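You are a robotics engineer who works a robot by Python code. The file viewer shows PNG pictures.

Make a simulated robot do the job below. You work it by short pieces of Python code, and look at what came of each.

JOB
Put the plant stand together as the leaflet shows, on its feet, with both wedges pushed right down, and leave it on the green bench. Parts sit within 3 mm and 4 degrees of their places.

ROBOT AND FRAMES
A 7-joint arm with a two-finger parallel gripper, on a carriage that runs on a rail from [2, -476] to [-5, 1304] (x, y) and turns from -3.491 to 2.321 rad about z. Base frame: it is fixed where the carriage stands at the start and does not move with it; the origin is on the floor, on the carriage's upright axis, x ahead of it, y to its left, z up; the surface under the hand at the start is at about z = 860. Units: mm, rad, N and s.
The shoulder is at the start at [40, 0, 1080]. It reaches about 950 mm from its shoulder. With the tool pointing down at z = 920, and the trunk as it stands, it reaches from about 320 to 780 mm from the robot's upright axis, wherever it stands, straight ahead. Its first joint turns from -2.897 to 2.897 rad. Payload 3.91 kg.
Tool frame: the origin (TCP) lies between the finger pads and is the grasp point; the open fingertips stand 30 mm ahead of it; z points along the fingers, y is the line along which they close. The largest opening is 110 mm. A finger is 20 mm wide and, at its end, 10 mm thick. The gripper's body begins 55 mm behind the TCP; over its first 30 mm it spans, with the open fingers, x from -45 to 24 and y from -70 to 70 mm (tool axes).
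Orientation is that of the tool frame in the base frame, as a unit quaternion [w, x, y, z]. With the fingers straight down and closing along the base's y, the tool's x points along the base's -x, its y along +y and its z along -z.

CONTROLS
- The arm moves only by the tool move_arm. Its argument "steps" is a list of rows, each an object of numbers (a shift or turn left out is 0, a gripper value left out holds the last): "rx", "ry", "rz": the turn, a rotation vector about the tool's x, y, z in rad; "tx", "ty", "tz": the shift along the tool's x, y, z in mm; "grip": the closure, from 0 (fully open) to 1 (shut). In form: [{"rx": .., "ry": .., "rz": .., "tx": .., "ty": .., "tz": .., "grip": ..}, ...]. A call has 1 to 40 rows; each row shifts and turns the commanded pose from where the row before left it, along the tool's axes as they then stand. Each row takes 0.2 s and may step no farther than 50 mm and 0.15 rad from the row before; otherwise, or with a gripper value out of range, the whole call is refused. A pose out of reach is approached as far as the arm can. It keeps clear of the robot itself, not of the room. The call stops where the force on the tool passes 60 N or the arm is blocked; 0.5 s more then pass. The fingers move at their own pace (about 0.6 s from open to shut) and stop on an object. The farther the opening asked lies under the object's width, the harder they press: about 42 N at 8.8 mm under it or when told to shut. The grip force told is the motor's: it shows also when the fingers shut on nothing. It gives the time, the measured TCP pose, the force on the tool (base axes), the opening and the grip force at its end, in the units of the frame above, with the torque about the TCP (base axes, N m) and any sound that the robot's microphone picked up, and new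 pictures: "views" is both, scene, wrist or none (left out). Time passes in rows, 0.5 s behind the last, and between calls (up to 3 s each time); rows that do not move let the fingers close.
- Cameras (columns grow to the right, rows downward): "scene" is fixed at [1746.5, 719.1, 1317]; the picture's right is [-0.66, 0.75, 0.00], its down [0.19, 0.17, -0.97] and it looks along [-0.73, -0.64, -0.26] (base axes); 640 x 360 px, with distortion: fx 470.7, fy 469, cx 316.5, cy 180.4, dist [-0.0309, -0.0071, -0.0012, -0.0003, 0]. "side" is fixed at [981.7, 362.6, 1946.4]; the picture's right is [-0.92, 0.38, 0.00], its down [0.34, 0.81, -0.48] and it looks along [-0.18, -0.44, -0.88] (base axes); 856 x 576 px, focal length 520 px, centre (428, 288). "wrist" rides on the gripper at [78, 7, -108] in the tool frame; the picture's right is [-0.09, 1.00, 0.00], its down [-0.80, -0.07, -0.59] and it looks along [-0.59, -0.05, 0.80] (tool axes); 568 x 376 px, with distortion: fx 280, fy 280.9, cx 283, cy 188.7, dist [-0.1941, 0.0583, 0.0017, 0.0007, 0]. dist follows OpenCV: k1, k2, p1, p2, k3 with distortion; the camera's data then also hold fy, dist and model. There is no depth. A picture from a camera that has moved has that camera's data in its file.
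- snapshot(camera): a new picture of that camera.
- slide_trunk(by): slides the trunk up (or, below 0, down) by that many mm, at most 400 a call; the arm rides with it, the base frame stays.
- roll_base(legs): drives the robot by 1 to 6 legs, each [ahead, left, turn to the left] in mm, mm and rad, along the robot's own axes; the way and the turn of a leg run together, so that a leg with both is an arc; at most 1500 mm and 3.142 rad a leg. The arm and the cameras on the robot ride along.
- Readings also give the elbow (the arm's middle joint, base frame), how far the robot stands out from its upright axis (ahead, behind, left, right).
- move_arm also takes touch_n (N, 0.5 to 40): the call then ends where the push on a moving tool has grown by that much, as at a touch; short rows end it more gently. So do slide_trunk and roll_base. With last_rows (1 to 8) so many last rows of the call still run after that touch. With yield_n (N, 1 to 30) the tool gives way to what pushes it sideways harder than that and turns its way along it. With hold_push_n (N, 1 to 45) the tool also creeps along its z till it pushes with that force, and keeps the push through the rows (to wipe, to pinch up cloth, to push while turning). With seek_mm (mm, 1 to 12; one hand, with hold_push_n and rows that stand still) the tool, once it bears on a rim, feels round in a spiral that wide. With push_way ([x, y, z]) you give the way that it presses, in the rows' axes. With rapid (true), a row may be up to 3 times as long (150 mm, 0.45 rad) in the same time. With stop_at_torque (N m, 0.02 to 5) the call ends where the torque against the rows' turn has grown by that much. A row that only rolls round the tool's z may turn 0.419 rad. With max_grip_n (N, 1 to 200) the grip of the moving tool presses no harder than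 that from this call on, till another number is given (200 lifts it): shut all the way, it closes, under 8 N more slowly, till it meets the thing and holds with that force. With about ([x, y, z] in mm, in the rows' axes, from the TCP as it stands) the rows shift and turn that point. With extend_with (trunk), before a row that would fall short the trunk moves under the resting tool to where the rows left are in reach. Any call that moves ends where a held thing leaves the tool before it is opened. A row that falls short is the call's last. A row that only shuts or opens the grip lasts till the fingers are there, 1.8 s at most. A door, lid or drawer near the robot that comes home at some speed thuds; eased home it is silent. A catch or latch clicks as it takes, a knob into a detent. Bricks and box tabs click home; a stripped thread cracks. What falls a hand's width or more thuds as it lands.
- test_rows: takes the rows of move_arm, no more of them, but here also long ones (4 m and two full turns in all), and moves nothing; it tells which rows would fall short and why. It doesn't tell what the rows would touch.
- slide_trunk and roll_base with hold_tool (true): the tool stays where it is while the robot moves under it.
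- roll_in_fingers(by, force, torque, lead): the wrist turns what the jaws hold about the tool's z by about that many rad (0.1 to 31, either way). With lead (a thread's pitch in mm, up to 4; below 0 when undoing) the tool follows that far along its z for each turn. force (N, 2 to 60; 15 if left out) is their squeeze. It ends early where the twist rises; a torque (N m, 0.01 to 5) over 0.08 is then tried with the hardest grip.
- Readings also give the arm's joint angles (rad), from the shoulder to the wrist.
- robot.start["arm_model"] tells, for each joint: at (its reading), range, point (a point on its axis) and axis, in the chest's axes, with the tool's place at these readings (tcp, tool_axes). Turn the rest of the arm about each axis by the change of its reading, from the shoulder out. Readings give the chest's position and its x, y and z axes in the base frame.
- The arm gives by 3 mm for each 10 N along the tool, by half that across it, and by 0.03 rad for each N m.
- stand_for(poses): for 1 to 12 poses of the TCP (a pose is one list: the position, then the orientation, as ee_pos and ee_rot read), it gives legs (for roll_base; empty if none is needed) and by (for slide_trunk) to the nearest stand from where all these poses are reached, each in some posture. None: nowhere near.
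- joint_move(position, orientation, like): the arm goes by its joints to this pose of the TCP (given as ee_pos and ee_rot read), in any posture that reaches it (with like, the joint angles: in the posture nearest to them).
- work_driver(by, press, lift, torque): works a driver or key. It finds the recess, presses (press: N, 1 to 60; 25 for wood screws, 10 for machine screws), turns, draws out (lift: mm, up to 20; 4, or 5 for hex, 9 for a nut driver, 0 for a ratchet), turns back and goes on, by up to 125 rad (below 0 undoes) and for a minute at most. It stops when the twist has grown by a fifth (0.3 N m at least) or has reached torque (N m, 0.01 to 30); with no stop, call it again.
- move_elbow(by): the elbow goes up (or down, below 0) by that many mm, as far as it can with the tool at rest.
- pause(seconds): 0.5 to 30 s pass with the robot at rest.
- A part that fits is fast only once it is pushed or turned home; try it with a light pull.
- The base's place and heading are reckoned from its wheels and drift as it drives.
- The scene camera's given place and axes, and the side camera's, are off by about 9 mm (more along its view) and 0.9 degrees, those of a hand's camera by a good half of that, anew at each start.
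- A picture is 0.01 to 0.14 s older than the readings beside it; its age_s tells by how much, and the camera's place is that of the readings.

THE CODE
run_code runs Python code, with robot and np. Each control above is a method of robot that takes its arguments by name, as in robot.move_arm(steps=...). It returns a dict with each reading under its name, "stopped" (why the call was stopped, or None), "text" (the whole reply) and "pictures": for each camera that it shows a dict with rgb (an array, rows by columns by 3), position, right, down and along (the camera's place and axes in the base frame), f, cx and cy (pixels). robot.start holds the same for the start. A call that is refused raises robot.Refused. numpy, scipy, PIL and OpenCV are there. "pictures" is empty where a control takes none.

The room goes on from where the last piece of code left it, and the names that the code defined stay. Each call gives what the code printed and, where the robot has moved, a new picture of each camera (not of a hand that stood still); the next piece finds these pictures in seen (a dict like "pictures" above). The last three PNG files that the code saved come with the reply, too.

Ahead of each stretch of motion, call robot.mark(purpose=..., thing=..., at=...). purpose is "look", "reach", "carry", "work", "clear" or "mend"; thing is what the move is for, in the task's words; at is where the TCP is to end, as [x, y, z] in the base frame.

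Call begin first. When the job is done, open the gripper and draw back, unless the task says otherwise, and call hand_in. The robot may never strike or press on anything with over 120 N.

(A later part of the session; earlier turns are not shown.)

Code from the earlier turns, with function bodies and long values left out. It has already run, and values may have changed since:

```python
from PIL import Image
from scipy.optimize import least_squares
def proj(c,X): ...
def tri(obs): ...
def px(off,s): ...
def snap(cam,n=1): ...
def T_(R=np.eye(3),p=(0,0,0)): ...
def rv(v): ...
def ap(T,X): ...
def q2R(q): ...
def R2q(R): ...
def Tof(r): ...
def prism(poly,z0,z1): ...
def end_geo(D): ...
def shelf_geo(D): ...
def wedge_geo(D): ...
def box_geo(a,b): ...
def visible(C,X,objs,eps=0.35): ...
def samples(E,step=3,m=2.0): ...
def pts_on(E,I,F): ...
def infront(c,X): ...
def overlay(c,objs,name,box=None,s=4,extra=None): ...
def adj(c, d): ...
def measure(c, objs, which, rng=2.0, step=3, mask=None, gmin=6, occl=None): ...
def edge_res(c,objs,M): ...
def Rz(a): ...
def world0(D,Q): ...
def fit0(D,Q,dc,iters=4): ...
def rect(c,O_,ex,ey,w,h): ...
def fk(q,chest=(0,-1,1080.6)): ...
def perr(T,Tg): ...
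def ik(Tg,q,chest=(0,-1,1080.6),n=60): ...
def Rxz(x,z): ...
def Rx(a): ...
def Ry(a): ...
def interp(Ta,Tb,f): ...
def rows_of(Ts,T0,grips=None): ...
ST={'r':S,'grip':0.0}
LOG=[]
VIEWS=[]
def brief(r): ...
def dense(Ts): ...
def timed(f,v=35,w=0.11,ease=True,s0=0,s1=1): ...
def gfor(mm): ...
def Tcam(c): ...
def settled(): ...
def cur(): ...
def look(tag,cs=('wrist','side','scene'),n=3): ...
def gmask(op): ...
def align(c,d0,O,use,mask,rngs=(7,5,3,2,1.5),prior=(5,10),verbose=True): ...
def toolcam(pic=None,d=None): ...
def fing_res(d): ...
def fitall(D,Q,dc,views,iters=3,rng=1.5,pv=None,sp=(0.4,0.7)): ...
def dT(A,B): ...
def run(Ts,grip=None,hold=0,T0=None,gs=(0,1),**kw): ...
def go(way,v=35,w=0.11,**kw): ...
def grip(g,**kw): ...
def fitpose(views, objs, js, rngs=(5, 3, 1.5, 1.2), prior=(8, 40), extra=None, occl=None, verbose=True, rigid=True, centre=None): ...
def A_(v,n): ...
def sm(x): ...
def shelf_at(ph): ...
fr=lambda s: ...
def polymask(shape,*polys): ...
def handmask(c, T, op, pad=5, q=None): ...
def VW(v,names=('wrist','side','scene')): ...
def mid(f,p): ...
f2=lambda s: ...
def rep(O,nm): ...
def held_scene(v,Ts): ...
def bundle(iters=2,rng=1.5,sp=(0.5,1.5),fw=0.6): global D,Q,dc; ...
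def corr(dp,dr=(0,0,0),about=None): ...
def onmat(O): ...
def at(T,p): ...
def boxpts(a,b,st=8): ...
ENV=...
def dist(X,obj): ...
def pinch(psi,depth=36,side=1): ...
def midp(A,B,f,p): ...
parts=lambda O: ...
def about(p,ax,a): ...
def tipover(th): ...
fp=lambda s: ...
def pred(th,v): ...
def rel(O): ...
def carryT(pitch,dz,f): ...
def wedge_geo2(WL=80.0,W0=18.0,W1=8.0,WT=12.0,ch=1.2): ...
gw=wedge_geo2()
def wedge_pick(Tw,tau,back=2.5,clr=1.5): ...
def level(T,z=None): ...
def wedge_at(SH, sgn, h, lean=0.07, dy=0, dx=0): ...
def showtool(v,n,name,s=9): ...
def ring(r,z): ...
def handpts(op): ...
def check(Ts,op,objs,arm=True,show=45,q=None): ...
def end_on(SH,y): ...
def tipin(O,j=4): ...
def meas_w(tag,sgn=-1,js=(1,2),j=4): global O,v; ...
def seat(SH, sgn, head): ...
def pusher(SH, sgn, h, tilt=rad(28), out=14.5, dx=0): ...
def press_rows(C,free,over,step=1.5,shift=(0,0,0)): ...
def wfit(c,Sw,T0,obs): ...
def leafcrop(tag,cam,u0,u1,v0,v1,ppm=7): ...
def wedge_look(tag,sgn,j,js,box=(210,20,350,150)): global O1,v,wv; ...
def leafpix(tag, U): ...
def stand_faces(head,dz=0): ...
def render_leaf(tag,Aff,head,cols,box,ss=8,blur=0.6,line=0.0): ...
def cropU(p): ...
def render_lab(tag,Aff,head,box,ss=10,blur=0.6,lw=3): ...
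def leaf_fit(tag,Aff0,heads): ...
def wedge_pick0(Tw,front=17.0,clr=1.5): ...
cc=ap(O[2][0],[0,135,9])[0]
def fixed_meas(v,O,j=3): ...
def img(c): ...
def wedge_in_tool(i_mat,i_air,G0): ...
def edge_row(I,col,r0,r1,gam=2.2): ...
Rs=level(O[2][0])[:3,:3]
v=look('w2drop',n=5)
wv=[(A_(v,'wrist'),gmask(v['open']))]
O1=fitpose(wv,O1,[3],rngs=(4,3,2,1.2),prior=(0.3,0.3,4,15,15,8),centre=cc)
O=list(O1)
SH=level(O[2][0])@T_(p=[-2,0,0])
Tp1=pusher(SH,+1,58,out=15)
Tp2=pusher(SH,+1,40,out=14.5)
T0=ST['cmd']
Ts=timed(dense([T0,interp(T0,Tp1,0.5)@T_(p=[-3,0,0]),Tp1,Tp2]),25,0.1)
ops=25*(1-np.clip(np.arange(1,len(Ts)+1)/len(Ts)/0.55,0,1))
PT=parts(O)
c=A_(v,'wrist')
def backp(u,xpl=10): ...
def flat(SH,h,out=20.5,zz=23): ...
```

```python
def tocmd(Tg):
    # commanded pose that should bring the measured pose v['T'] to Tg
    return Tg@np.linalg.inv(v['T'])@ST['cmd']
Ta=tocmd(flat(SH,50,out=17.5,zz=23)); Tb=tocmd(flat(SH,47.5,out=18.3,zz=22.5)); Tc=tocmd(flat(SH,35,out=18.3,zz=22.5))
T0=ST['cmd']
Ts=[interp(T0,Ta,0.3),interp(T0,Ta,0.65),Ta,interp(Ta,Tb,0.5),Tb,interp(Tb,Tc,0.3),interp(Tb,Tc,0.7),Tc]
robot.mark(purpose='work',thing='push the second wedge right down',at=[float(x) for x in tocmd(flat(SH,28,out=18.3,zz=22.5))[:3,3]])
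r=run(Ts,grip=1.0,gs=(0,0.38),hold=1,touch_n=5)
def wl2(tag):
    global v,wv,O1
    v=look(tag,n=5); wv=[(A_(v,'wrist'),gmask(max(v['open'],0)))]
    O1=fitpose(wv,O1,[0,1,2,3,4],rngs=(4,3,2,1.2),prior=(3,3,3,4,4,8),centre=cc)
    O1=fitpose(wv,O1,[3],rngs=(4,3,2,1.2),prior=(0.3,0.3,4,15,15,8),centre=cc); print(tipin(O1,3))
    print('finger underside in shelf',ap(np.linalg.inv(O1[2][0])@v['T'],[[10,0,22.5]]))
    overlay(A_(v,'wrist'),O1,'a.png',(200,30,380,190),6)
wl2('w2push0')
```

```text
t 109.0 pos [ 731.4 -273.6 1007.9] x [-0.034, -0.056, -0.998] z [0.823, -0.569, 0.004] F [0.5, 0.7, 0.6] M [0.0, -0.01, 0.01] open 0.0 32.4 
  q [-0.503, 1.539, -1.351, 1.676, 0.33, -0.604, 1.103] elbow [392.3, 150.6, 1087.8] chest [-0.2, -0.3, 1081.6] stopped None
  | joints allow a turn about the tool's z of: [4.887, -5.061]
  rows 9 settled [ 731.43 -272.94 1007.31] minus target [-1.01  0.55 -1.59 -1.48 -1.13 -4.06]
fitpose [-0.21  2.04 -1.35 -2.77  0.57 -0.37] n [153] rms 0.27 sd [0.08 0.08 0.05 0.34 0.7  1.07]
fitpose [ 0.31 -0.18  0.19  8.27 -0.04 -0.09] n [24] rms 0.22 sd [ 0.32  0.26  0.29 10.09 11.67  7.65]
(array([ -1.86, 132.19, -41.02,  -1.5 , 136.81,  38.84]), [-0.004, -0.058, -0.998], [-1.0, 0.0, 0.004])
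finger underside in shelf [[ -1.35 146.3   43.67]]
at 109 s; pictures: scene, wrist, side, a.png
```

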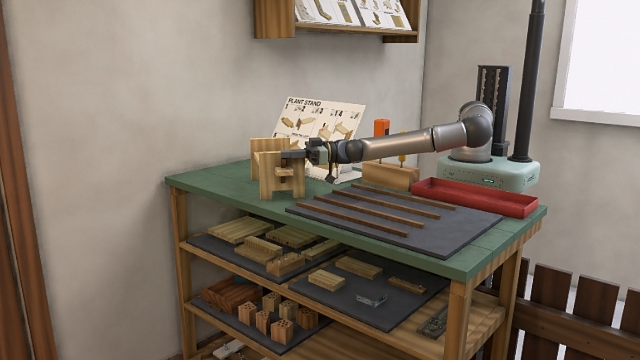

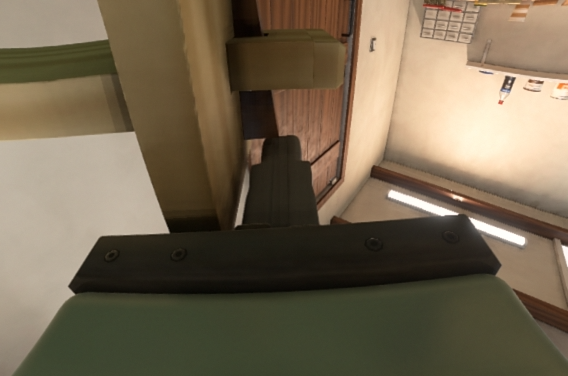

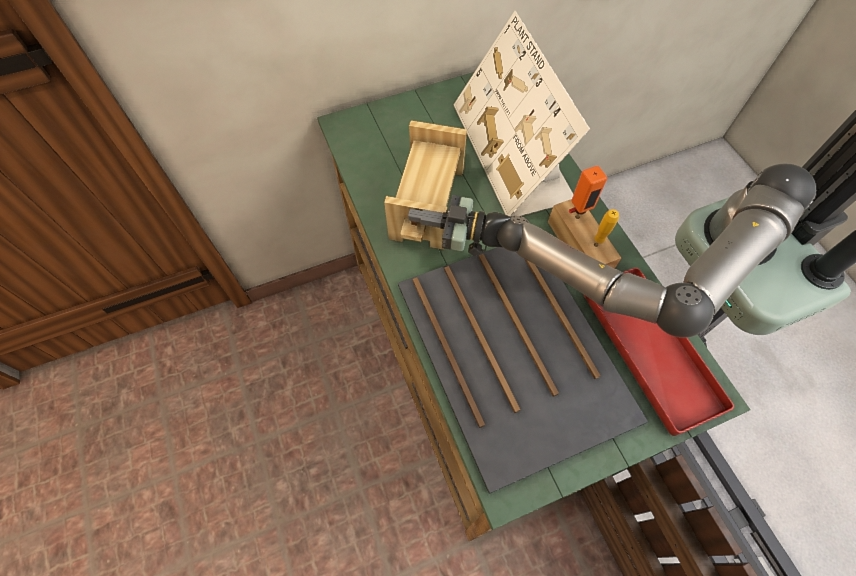

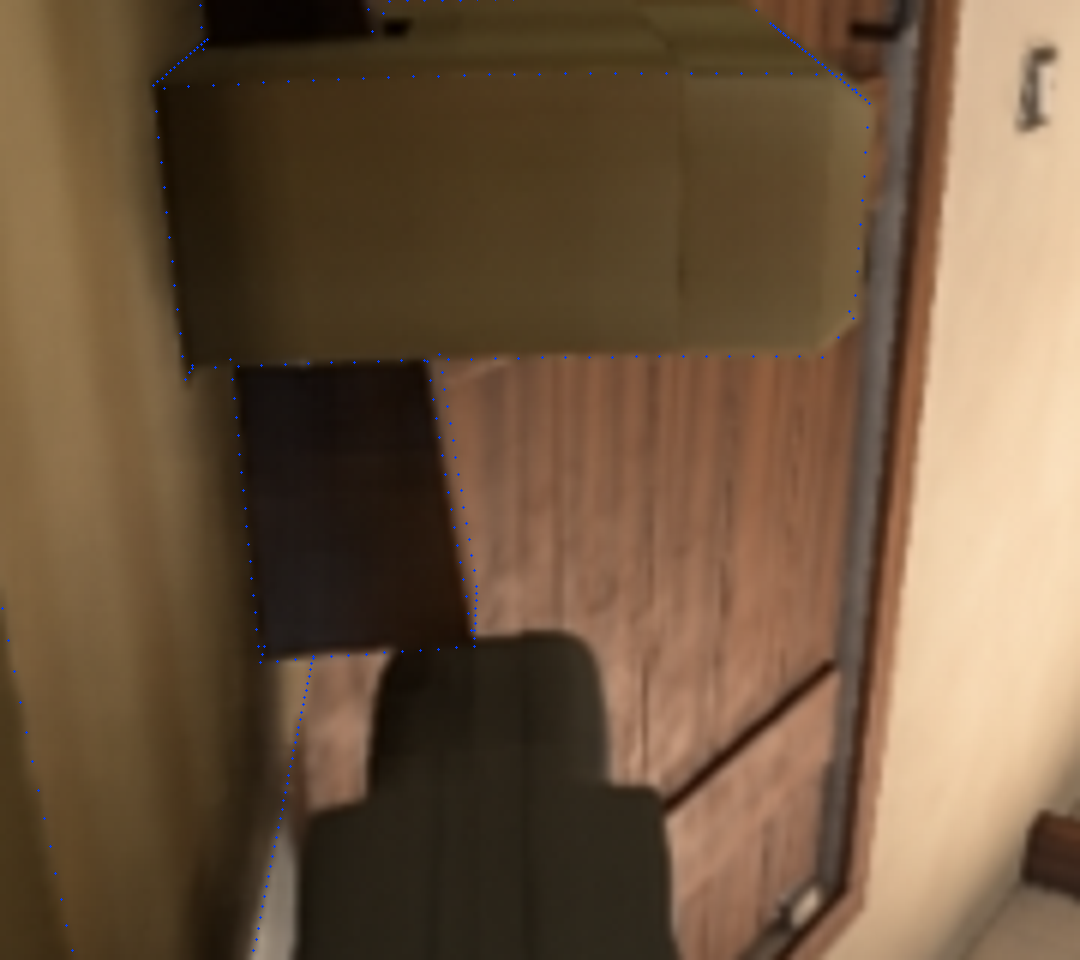

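```python
r=run([corr([0,0,-d]) for d in (3,5.5,7.5,9,10.3,11.3)],hold=3)
print(Rs.T@np.array(r['mean force']))
wl2('w2push1')
```

```text
t 110.9 pos [ 732.4 -273.6 1001.6] x [-0.027, -0.055, -0.998] z [0.825, -0.566, 0.009] F [0.0, 0.4, 7.6] M [-0.11, -0.12, -0.01] open 0.0 32.4 
  q [-0.504, 1.573, -1.353, 1.669, 0.367, -0.604, 1.107] elbow [389.9, 151.2, 1073.6] chest [0.5, 1.4, 1085.4] stopped None
  | mean force: [0.43, -0.42, 8.98]
  | joints allow a turn about the tool's z of: [4.887, -5.061]
  rows 9 settled [ 731.36 -272.75 1001.68] minus target [-1.07  0.73  4.08 -2.49 -9.24 -2.85]
[ 0.59 -0.1   8.98]
fitpose [ 0.19 -0.55  1.86 -1.32 -1.02 -0.22] n [171] rms 0.28 sd [0.09 0.08 0.05 0.34 0.79 1.11]
fitpose [ 0.09  0.08  1.21 -2.52 -1.58 -3.73] n [30] rms 0.18 sd [ 0.24  0.23  0.67  9.84 11.18  7.34]
(array([ -1.71, 132.26, -39.81,  -1.56, 136.97,  40.05]), [-0.002, -0.059, -0.998], [-1.0, 0.004, 0.002])
finger underside in shelf [[ -1.86 146.81  36.35]]
at 111 s; pictures: scene, wrist, side, a.png
```

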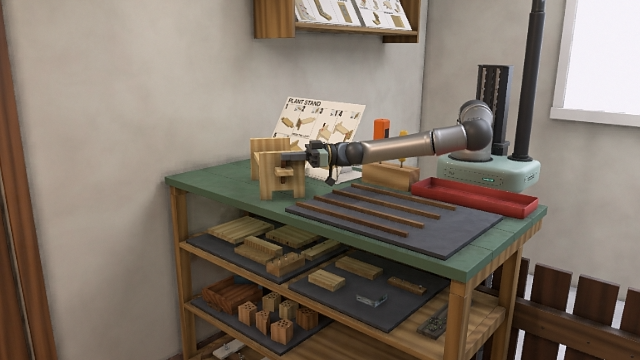

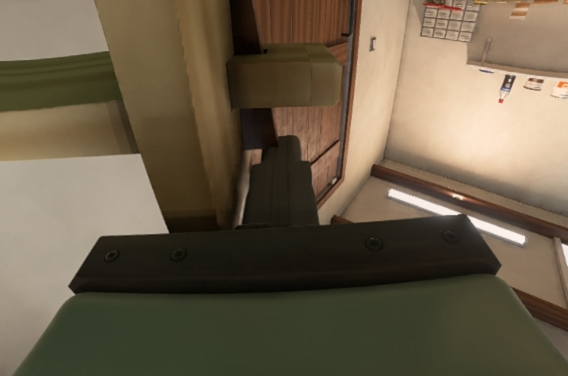

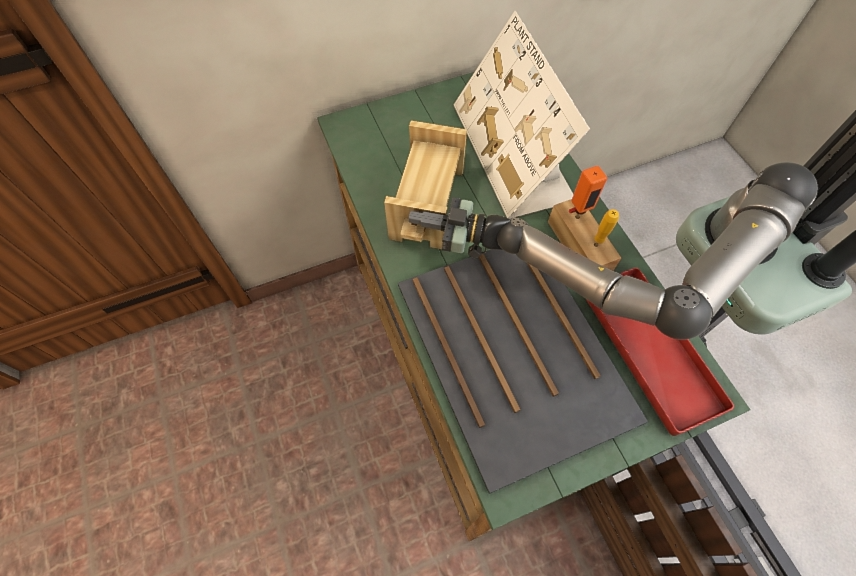

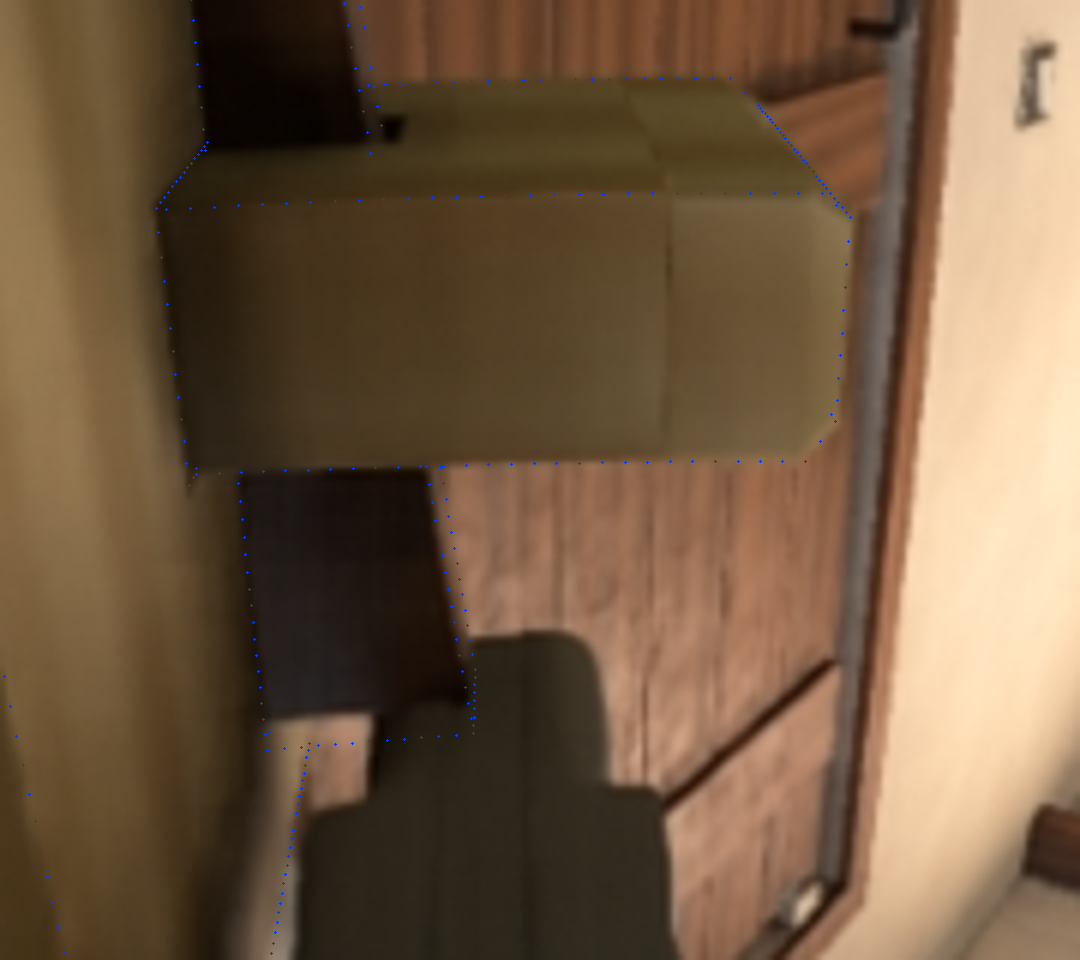

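```python
O1[3]=(seat(O1[2][0]@T_(p=[-1.7,0,0]),+1,27.9),gw)
O1=fitpose(wv,O1,[3],rngs=(2,1.2),prior=(0.3,0.3,4,15,15,8),centre=cc); print(tipin(O1,3))
for l in LOG:
    if 60<l.get('t',0)<80: print(l.get('t'),l.get('ee_pos'),l.get('ft_force'),l.get('mean force'),l.get('opening'),str(l.get('stopped'))[:30], [k for k in l if 'sound' in k or 'heard' in k])
ims=[]
for i in (34,35,36,37,38):
    im=VIEWS[i]['wrist']['rgb']; print(VIEWS[i]['tag'],VIEWS[i]['T'][:3,3])
    ims.append(np.array(Image.fromarray(im).crop((220,10,340,190)).resize((300,450),Image.BICUBIC)))
Image.fromarray(np.hstack(ims)).save('b.png')
print(ST['r']['text'])
```

```text
fitpose [ 0.07  0.06  3.11  0.64 -3.43 -3.58] n [29] rms 0.19 sd [ 0.23  0.22  0.7   9.9  11.31  7.36]
(array([ -1.56, 132.21, -39.84,  -1.74, 137.01,  40.01]), [0.002, -0.06, -0.998], [-1.0, 0.004, -0.002])
60.3 [614.6, 221.1, 902.0] [-0.5, -0.5, 0.6] [0.33, 0.1, 0.73] 29.9 None []
60.8 [615.2, 222.1, 902.8] [0.6, -0.1, 1.4] None 24.9 None []
61.4 [615.1, 222.0, 902.9] [0.3, -0.1, -0.9] [-0.11, -0.2, 0.12] 16.5 None []
66.5 [562.8, -509.7, 1122.4] [0.2, -0.5, -0.6] None 16.5 None []
67.8 [563.0, -507.1, 1057.2] [0.1, 0.0, -0.2] None 16.5 None []
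68.8 [566.0, -508.9, 1051.4] [0.1, 0.1, -0.4] None 16.5 None []
70.6 [566.2, -507.9, 1035.0] [-0.1, 0.6, -0.4] None 16.5 None []
71.2 [565.8, -508.2, 1035.0] [0.4, -0.3, 0.3] [0.0, -0.19, -0.51] 23.5 None []
73.6 [581.5, -521.9, 1032.2] [0.3, -0.5, 0.5] None 0.0 None []
76.5 [583.6, -525.7, 1021.5] [0.2, -0.2, 12.9] None 0.0 None []
77.6 [581.7, -522.9, 1021.6] [3.3, -2.2, 10.7] [3.28, -2.18, 9.97] 0.0 None []
78.7 [580.3, -523.5, 1030.9] [0.1, 0.0, 0.3] None 0.0 None []
w8 [ 566.96 -507.14 1034.43]
w9 [ 581.83 -521.1  1033.7 ]
w10 [ 583.04 -524.36 1021.1 ]
w11 [ 580.42 -523.95 1020.52]
w12 [ 580.77 -522.5  1030.68]
t: 110.9
ee_pos: [732.4, -273.6, 1001.6]
ee_rot: [0.672, 0.188, 0.679, -0.231]
ft_force: [0.0, 0.4, 7.6]
mean force: [0.43, -0.42, 8.98]
wrist_torque: [-0.11, -0.12, -0.01]
opening: 0.0
gripper_force: 32.4
joint angles: [-0.504, 1.573, -1.353, 1.669, 0.367, -0.604, 1.107]
elbow: [389.9, 151.2, 1073.6]
joints allow a turn about the tool's z of: [4.887, -5.061]
trunk travel left (down, up): [-528.0, 62.0]
robot x, y, heading: [-1.8, -2.5, 0.0]
stands out: [762.0, 209.0, 1515.0, 686.0]
chest position: [0.5, 1.4, 1085.4]
chest axes: [[1.0, 0.0, 0.0005], [0.0, 1.0, -0.0002], [-0.0005, 0.0002, 1.0]]
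at 111 s; pictures: b.png
```

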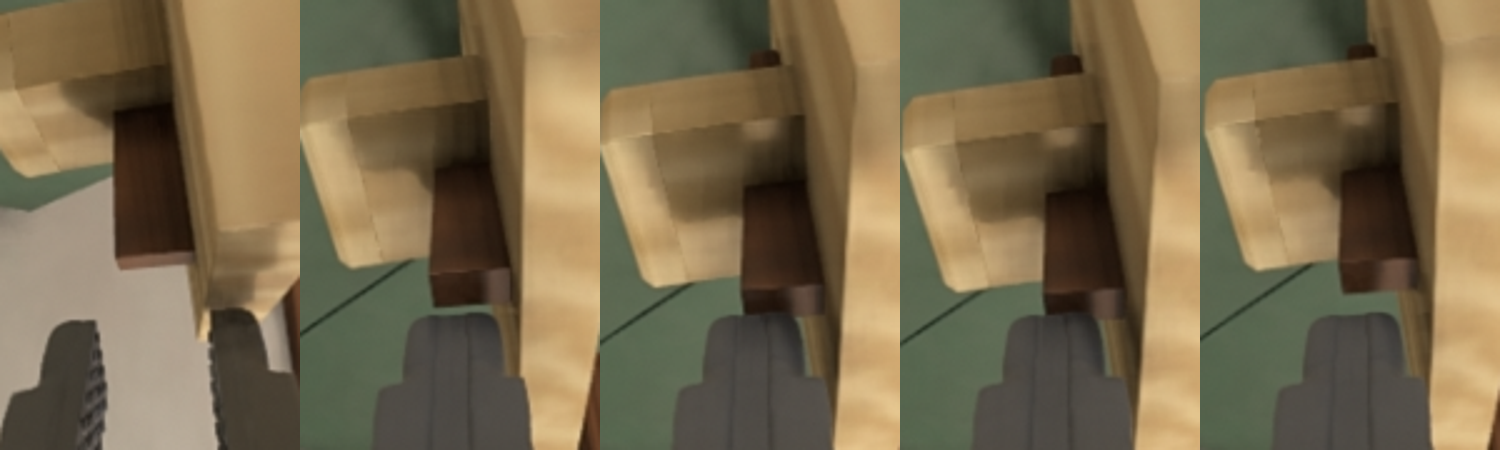

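```python
def head_h(v,O1,x0=-1.5):
    c=A_(v,'wrist'); I=img(c); S=O1[2][0]
    f=lambda h: proj(c,ap(seat(S@T_(p=[x0,0,0]),+1,h),[[0,s*5,6] for s in(1,-1)]))
    u=f(28); u=u[np.argmin(u[:,0])]; k=np.argmin(f(28)[:,0]); col=int(round(u[0])); r0=int(round(u[1]))
    row=edge_row(I,col,r0-6,r0+7,1.0)
    hs=np.linspace(15,40,26); return float(np.interp(row,[f(h)[k,1] for h in hs],hs))
print('before',head_h(v,O1))
r=run([corr([0,0,-d]) for d in (1.2,2.3,3.2)],hold=5)
print(Rs.T@np.array(r['mean force']))
def wl3(tag):
    global v,wv,O1
    v=look(tag,n=5); wv=[(A_(v,'wrist'),gmask(max(v['open'],0)))]
    O1[3]=(seat(O1[2][0]@T_(p=[-1.5,0,0]),+1,27.5),gw)
    O1=fitpose(wv,O1,[0,1,2,3,4],rngs=(4,3,2,1.2),prior=(3,3,3,4,4,8),centre=cc)
    h=head_h(v,O1); print('head',h); O1[3]=(seat(O1[2][0]@T_(p=[-1.5,0,0]),+1,h),gw)
    print('finger underside in shelf',ap(np.linalg.inv(O1[2][0])@v['T'],[[10,0,22.5]]))
    overlay(A_(v,'wrist'),O1,'a.png',(200,0,380,190),5)
wl3('w2push2')
```

```text
before 27.971626210204164
t 112.6 pos [ 731.8 -271.7  999.6] x [-0.025, -0.057, -0.998] z [0.822, -0.57, 0.012] F [-2.1, 0.3, 11.5] M [-0.16, -0.21, -0.01] open 0.0 33.0 
  q [-0.503, 1.58, -1.353, 1.663, 0.375, -0.6, 1.103] elbow [392.7, 148.9, 1072.9] chest [0.1, 1.5, 1085.4] stopped None
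  | mean force: [-1.42, -0.22, 12.4]
  | joints allow a turn about the tool's z of: [4.887, -5.061]
  rows 8 settled [ 732.82 -272.61  999.61] minus target [ 0.38  0.87  5.21 -4.73 -9.14 -2.11]
[-1.05 -0.98 12.4 ]
fitpose [ 1.08  0.14 -0.79  0.36  1.43  0.55] n [175] rms 0.31 sd [0.08 0.08 0.06 0.36 0.86 1.01]
head 26.859522708868944
finger underside in shelf [[ -1.58 147.    35.1 ]]
at 113 s; pictures: scene, wrist, side, a.png
```

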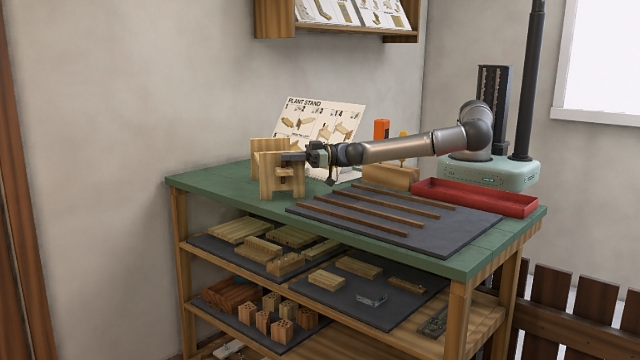

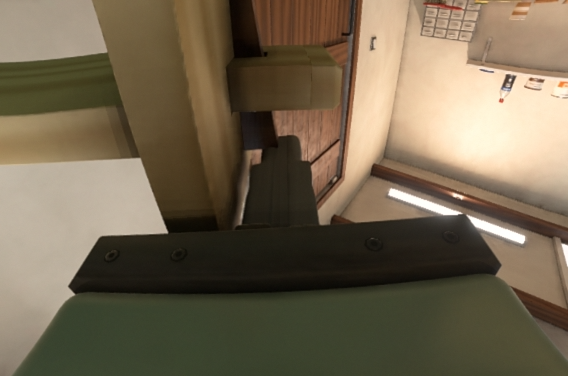

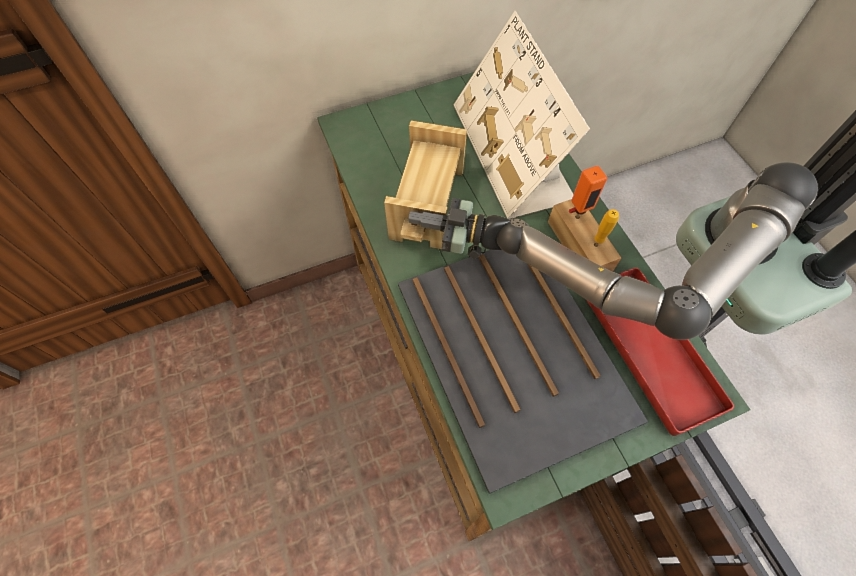

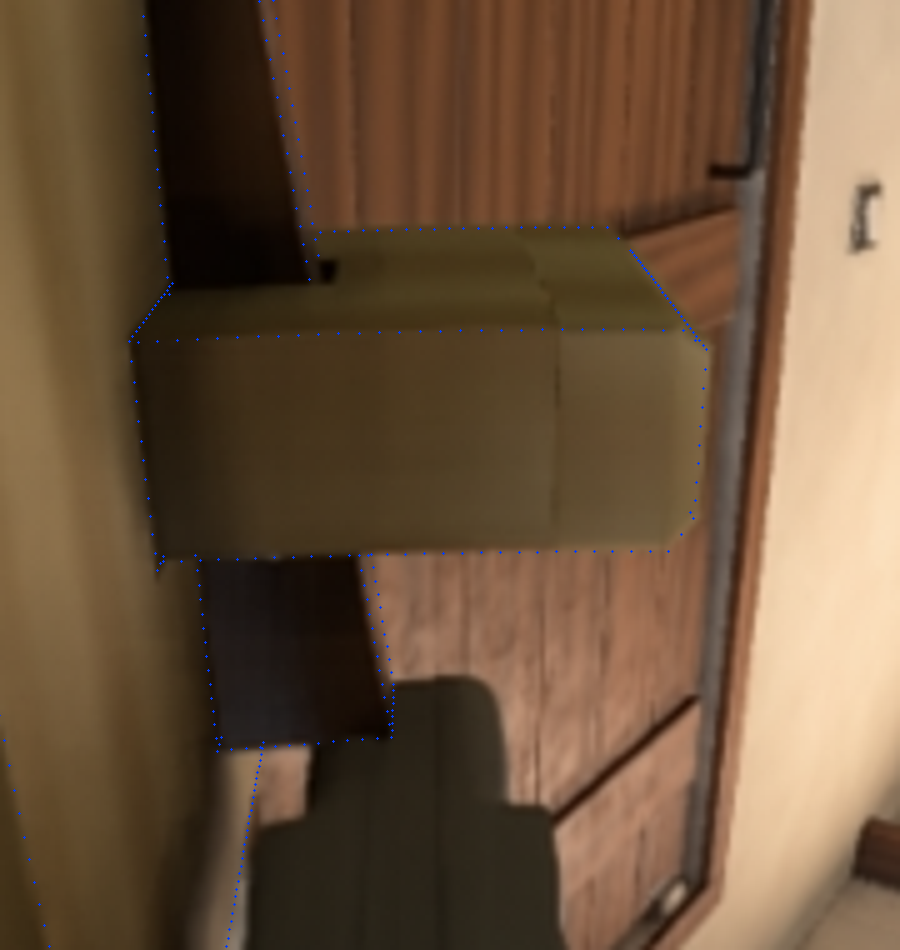

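```python
O=list(O1); PT=parts(O); T0=ST['cmd']
way=[corr(Rs@np.array(d,float)) for d in([0,0.5,9],[-2,8,25],[-20,45,75],[-45,85,125])]
Ts=timed(dense([T0]+way),28,0.1)
n=len(Ts); ops=110*np.clip((np.arange(1,n+1)/n-0.5)/0.5,0,1)
for T,o_ in zip(Ts,ops): print(Rs.T@(T[:3,3]-T0[:3,3]),o_); check([T],o_,{**ENV,**PT},show=30)
print(robot.test_rows(steps=rows_of(Ts,T0,None))['text'])
```

```text
[-0.03  0.74 10.57] 0.0
{'fingers-A': (0.9, 0), 'fingers-w1': (5.0, 0), 'body-A': (9.2, 0), 'body-shelf': (26.7, 0), 'cam-battens': (21.7, 0)} of 1 reach 553 q [-0.44  1.36 -1.15  1.67  0.41 -0.68  0.78]
[-3.53 11.92 31.67] 0.0
{'fingers-A': (13.5, 0), 'fingers-w1': (26.7, 0), 'body-A': (13.0, 0)} of 1 reach 550 q [-0.47  1.33 -1.17  1.68  0.39 -0.65  0.78]
[-11.45  29.22  55.23] 0.0
{'body-A': (26.7, 0)} of 1 reach 547 q [-0.51  1.29 -1.2   1.69  0.38 -0.6   0.79]
[-21.21  47.05  77.7 ] 15.714285714285708
{} of 1 reach 543 q [-0.57  1.26 -1.24  1.71  0.36 -0.56  0.79]
[-31.74  64.56 100.09] 47.142857142857146
{} of 1 reach 541 q [-0.62  1.24 -1.28  1.72  0.34 -0.5   0.8 ]
[-40.8   78.77 117.51] 78.57142857142856
{} of 1 reach 540 q [-0.67  1.23 -1.31  1.72  0.33 -0.46  0.81]
[-45.  85. 125.] 110.0
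{} of 1 reach 539 q [-0.69  1.22 -1.33  1.72  0.32 -0.44  0.81]
every row is in reach
at 113 s; pictures: scene, wrist, side
```

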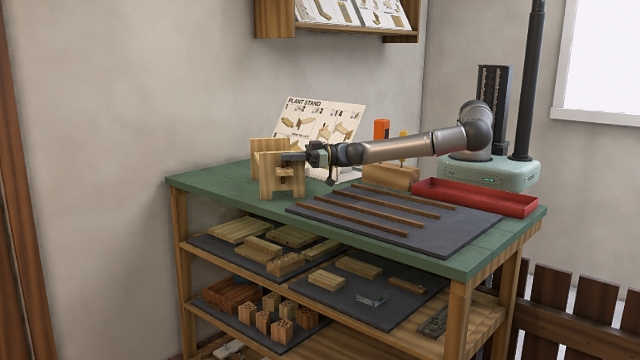

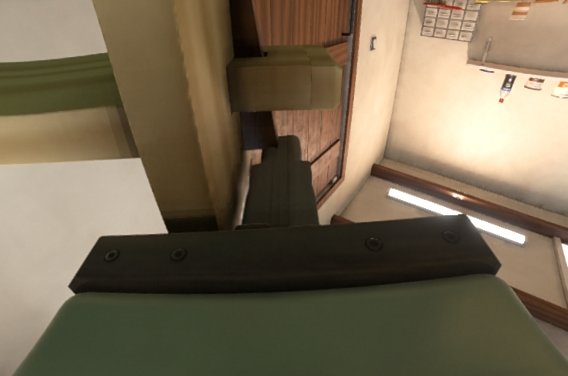

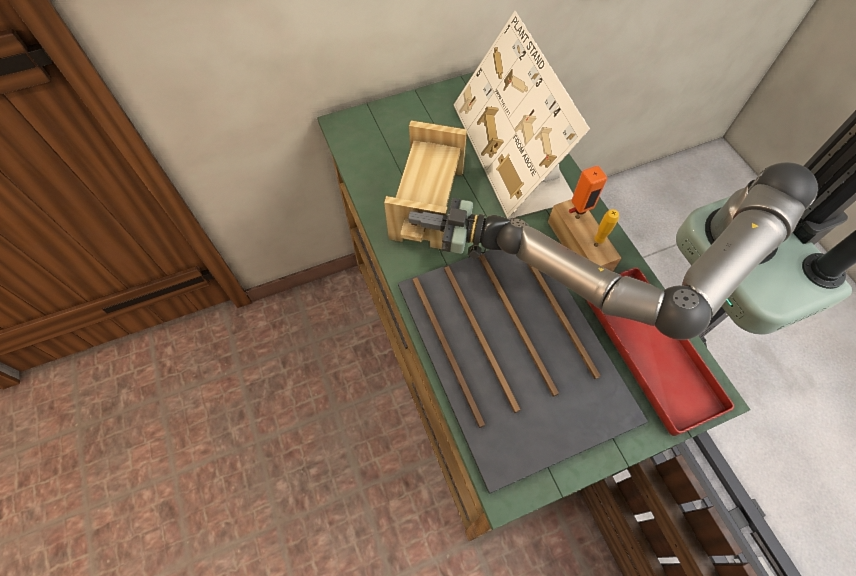

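```python
robot.mark(purpose='clear',thing='plant stand',at=[float(x) for x in way[-1][:3,3]])
r=run([corr(Rs@np.array(d,float)) for d in([0,0.3,5],[-0.3,2.5,13],[-1.5,6,21])],hold=1)
wl3('w2free')
```

```text
t 113.7 pos [ 732.8 -268.  1015.4] x [-0.036, -0.049, -0.998] z [0.823, -0.568, -0.002] F [0.5, -1.0, -0.7] M [-0.01, 0.02, -0.02] open 0.0 32.5 
  q [-0.518, 1.518, -1.361, 1.681, 0.298, -0.586, 1.119] elbow [387.5, 155.8, 1093.0] chest [-0.3, -0.8, 1078.4] stopped None
  | joints allow a turn about the tool's z of: [4.887, -5.236]
  rows 4 settled [ 733.76 -266.7  1015.15] minus target [-0.83  0.99 -0.26  2.07  0.45 -3.84]
fitpose [-0.78 -0.2   0.04 -0.79 -3.9   0.28] n [155] rms 0.27 sd [0.09 0.09 0.05 0.35 0.79 1.34]
head 27.284334158228393
finger underside in shelf [[ -3.58 153.05  50.3 ]]
at 114 s; pictures: scene, wrist, side, a.png
```

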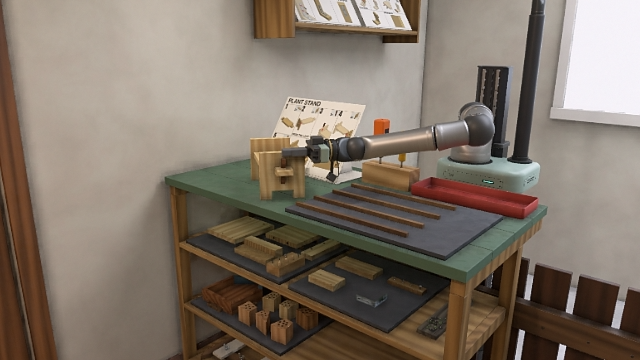

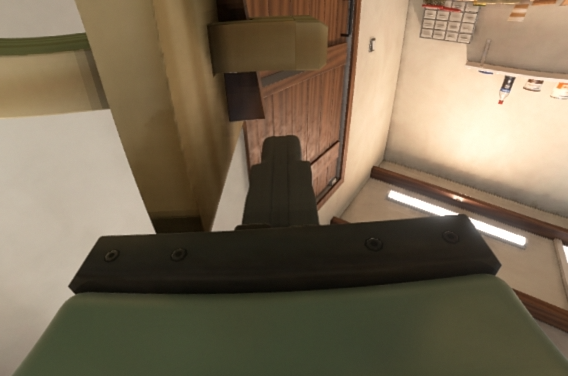

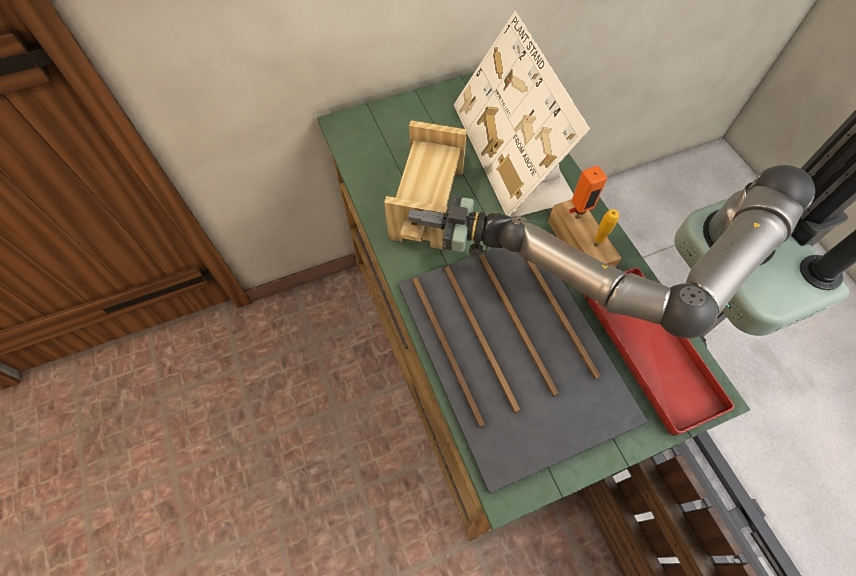

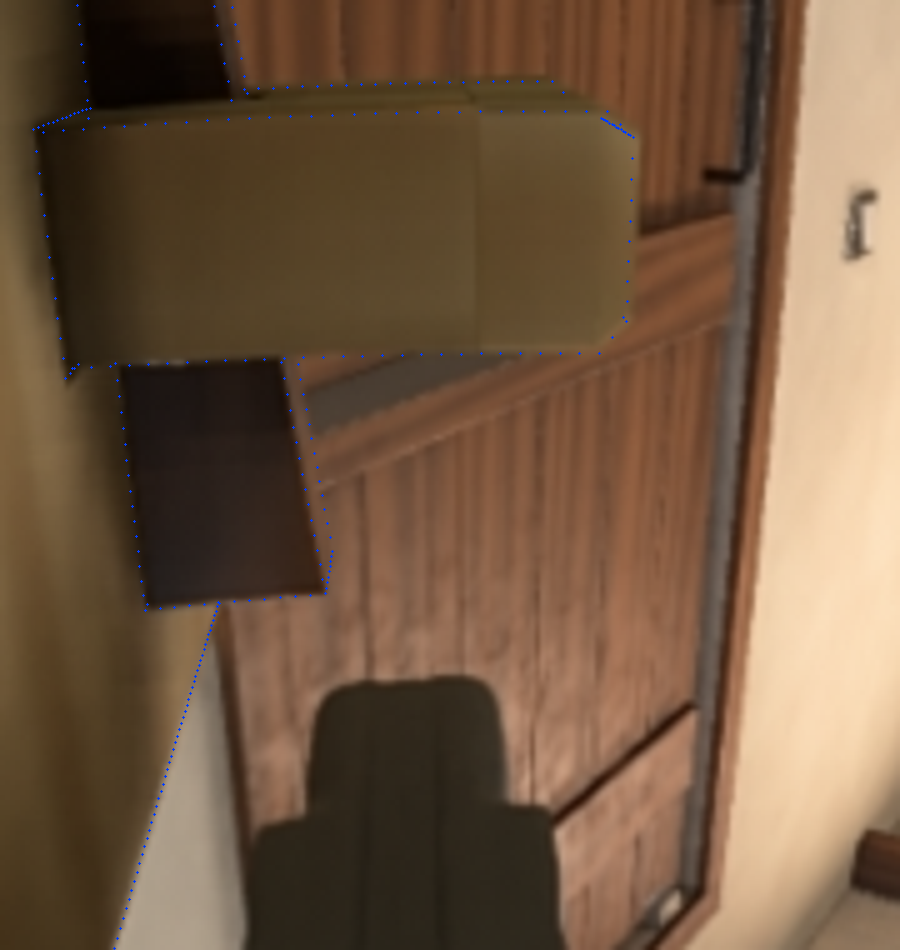

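```python
O=list(O1)
Ts=timed(dense([ST['cmd']]+way[2:]),28,0.1)
r=run(Ts,grip=0.0,gs=(0.35,1),hold=1)
v=look('final',n=10)
vw=VW(v,('side','scene'))
Of=fitpose(vw,O,[0,1,2,3,4],rngs=(2,1.5,1.2),prior=(4,4,4,4,4,10))
for j in (0,1,2): Of=fitpose(vw,Of,[j],rngs=(1.5,1.2),prior=(3,3,3,20,20,20))
Of=fitpose(vw,Of,[3],rngs=(1.5,1.2),prior=(2,2,2,40,40,40),centre=cc)
rel(Of); print(tipin(Of,3))
overlay(A_(v,'side'),Of,'a.png',(370,105,490,260),6)
Image.fromarray(A_(v,'scene')['rgb']).crop((235,90,375,210)).resize((1120,960),Image.BICUBIC).save('b.png')
Image.fromarray(A_(v,'side')['rgb']).crop((370,105,490,260)).resize((720,930),Image.BICUBIC).save('c.png')
```

```text
t 115.5 pos [ 744.3 -178.3 1118.8] x [-0.038, -0.05, -0.998] z [0.822, -0.57, -0.003] F [0.3, -0.5, -0.3] M [-0.04, -0.04, 0.01] open 109.9 0.0 
  q [-0.712, 1.319, -1.436, 1.721, 0.175, -0.396, 1.07] elbow [341.1, 213.4, 1169.4] chest [-0.5, -0.6, 1080.9] stopped None
  | joints allow a turn about the tool's z of: [5.236, -5.76]
  rows 8 settled [ 744.11 -176.35 1118.61] minus target [ 0.67  1.59 -0.79  3.54  2.03 -6.55]
fitpose [-1.22  0.9  -1.57 -3.9  -4.59 -1.3 ] n [366, 154] rms 0.22 sd [0.17 0.22 0.22 1.24 1.65 0.89]
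fitpose [  0.09  -1.31   1.18 -17.2   -0.81   3.28] n [143, 84] rms 0.19 sd [0.26 0.34 0.26 2.52 2.49 3.55]
fitpose [ -3.69  -0.64   0.04  -1.77  30.45 -16.73] n [124, 15] rms 0.16 sd [ 1.12  1.35  1.01  7.04 10.23 11.35]
fitpose [-0.11 -0.02 -0.24  5.21  5.    0.34] n [92, 52] rms 0.12 sd [0.17 0.27 0.29 3.18 5.01 1.39]
fitpose [ 0.57 -0.45  0.92 -3.16 17.48 18.23] n [8, 6] rms 0.27 sd [ 0.97  1.29  1.96 28.8  28.55 42.31]
E mortise centre in shelf [  -0.36 -119.68    0.28] tilt [-20.25  17.   -17.  ] feet [ 596.43 -505.88  858.63]
F mortise centre in shelf [ -0.18 119.19   0.92] tilt [-16.18  -4.02   0.89] feet [ 733.65 -309.89  859.89]
shelf [ 666.62 -406.9   952.78] [0.5661, 0.8243, 0.0027] [0.8243, -0.5661, 0.0015]
(array([ -0.94, 131.29, -42.53,  -0.6 , 137.39,  37.24]), [-0.004, -0.076, -0.997], [-1.0, -0.018, 0.006])
at 116 s; pictures: scene, wrist, side, a.png, b.png, c.png
```

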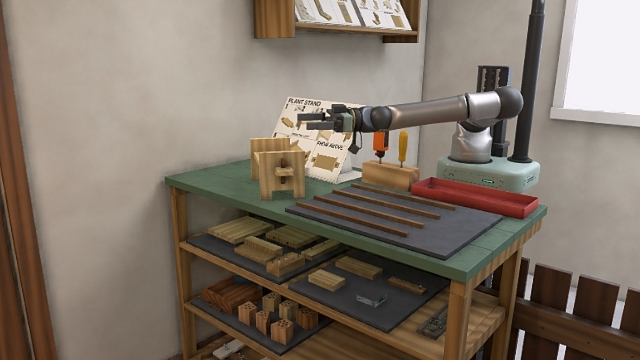

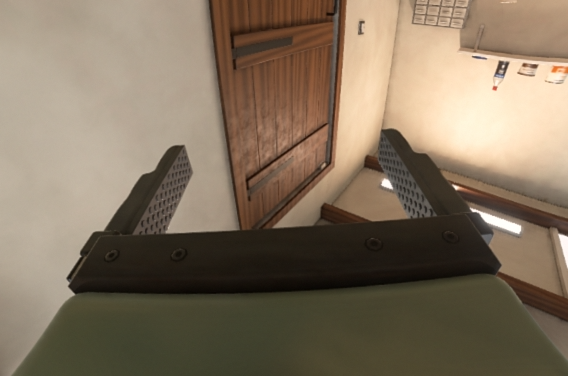

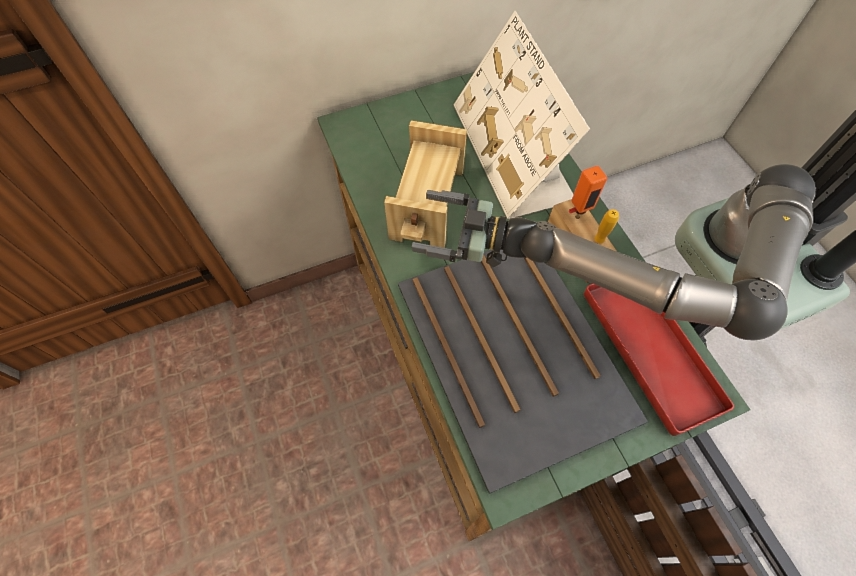

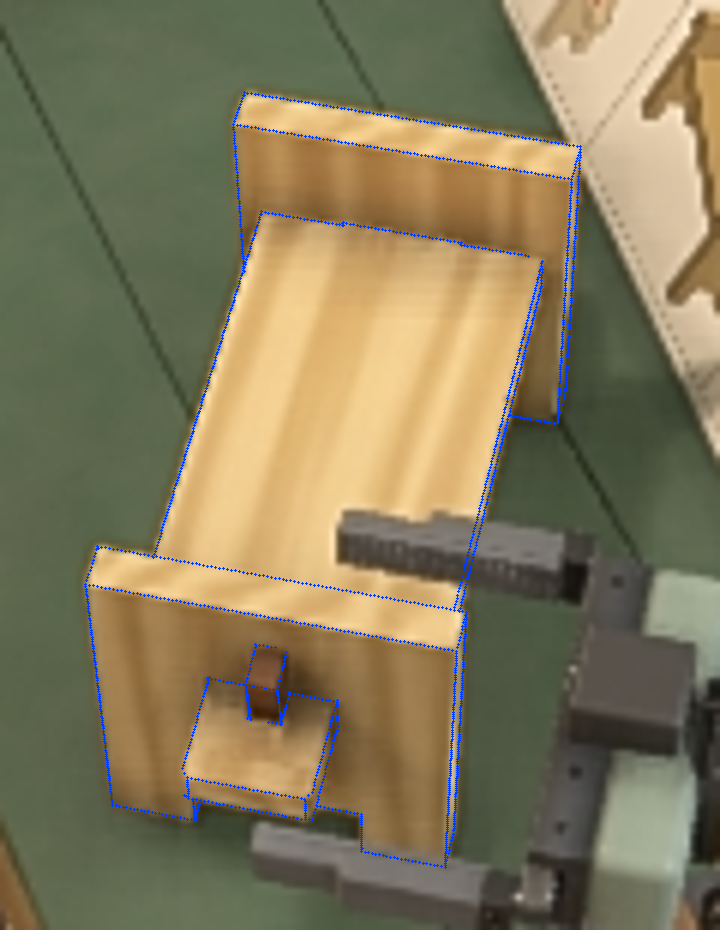

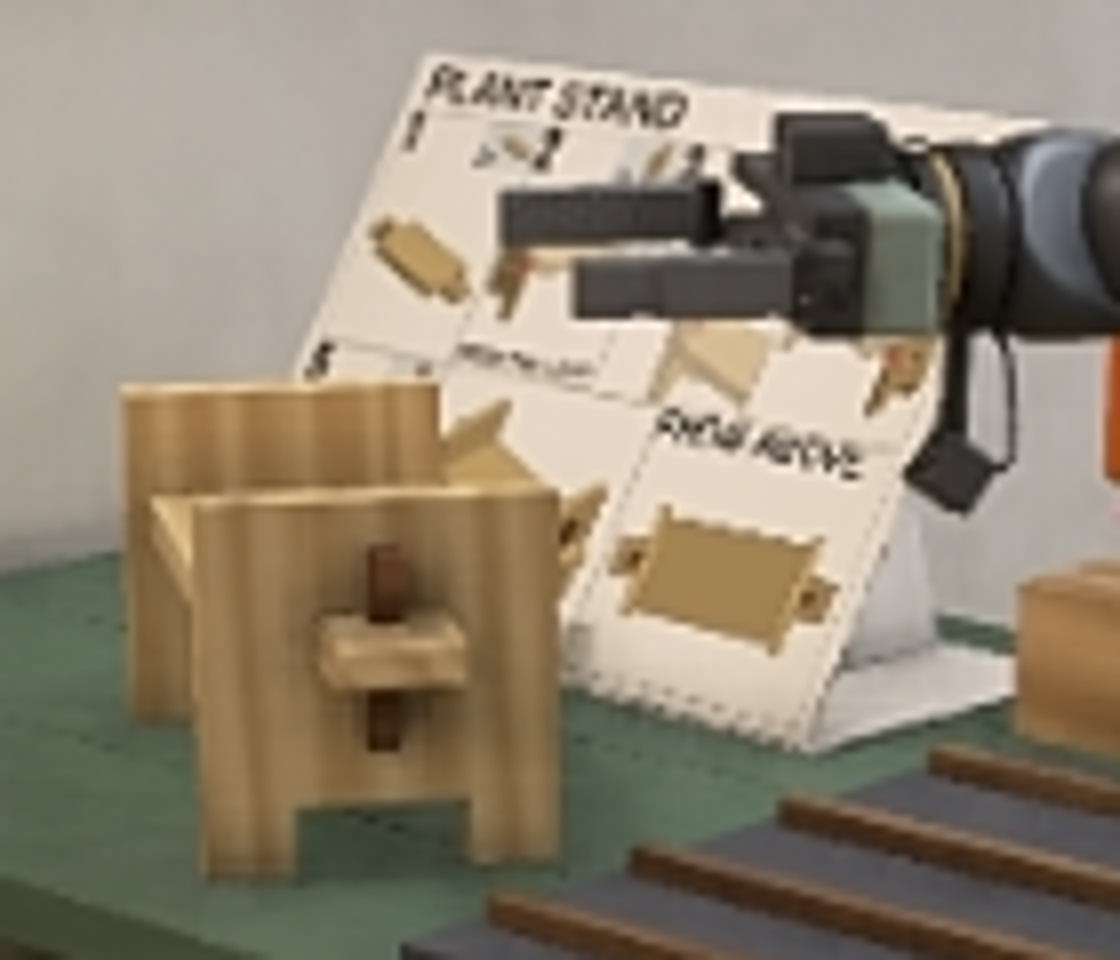

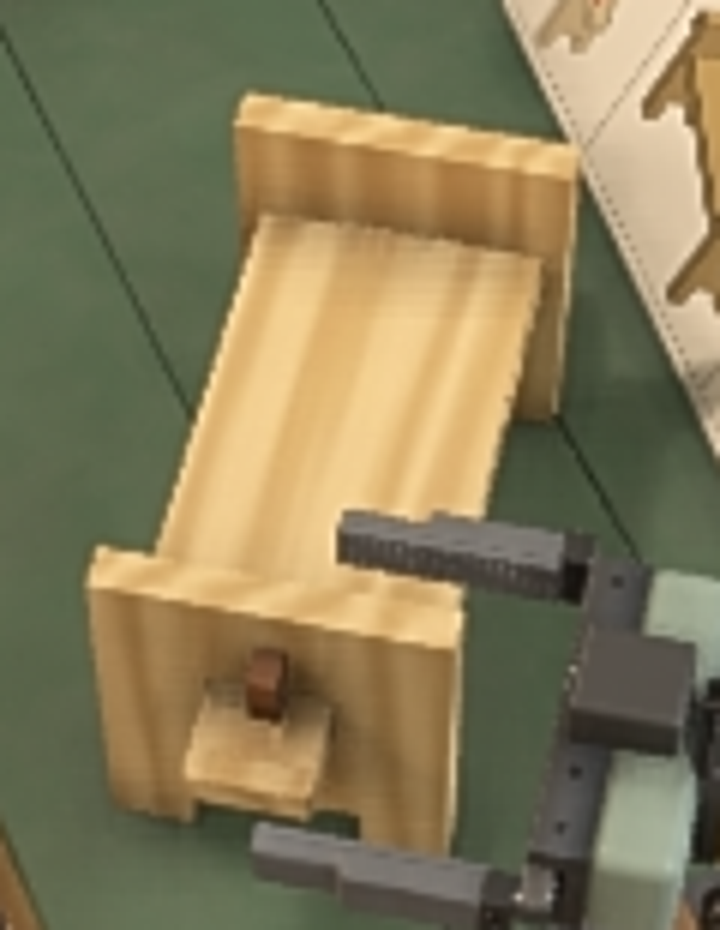

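```python
a=robot.start['pictures']['side']['rgb']; b=v['side']['rgb']
Image.fromarray(np.hstack([a[0:560,300:780],b[0:560,300:780]])).resize((1440,840),Image.BICUBIC).save('a.png')
a=robot.start['pictures']['scene']['rgb']; b=v['scene']['rgb']
Image.fromarray(np.vstack([a[70:300,150:570],b[70:300,150:570]])).resize((840,920),Image.BICUBIC).save('b.png')
print(max(np.linalg.norm(l['ft_force']) for l in LOG if 'ft_force' in l))
check([v['T']],110,{**ENV,**parts(Of)},show=150)
```

```text
12.90310040261642
{'fingers-A': (108.2, 0), 'fingers-w1': (128.1, 0), 'body-A': (108.2, 0), 'cam-mat': (144.3, 0), 'cam-battens': (133.6, 0), 'cam-A': (136.5, 0), 'fore-drv2': (141.2, 0)} of 1 reach 541 q [-0.7   1.22 -1.34  1.72  0.32 -0.42  0.82]
at 116 s; pictures: a.png, b.png
```

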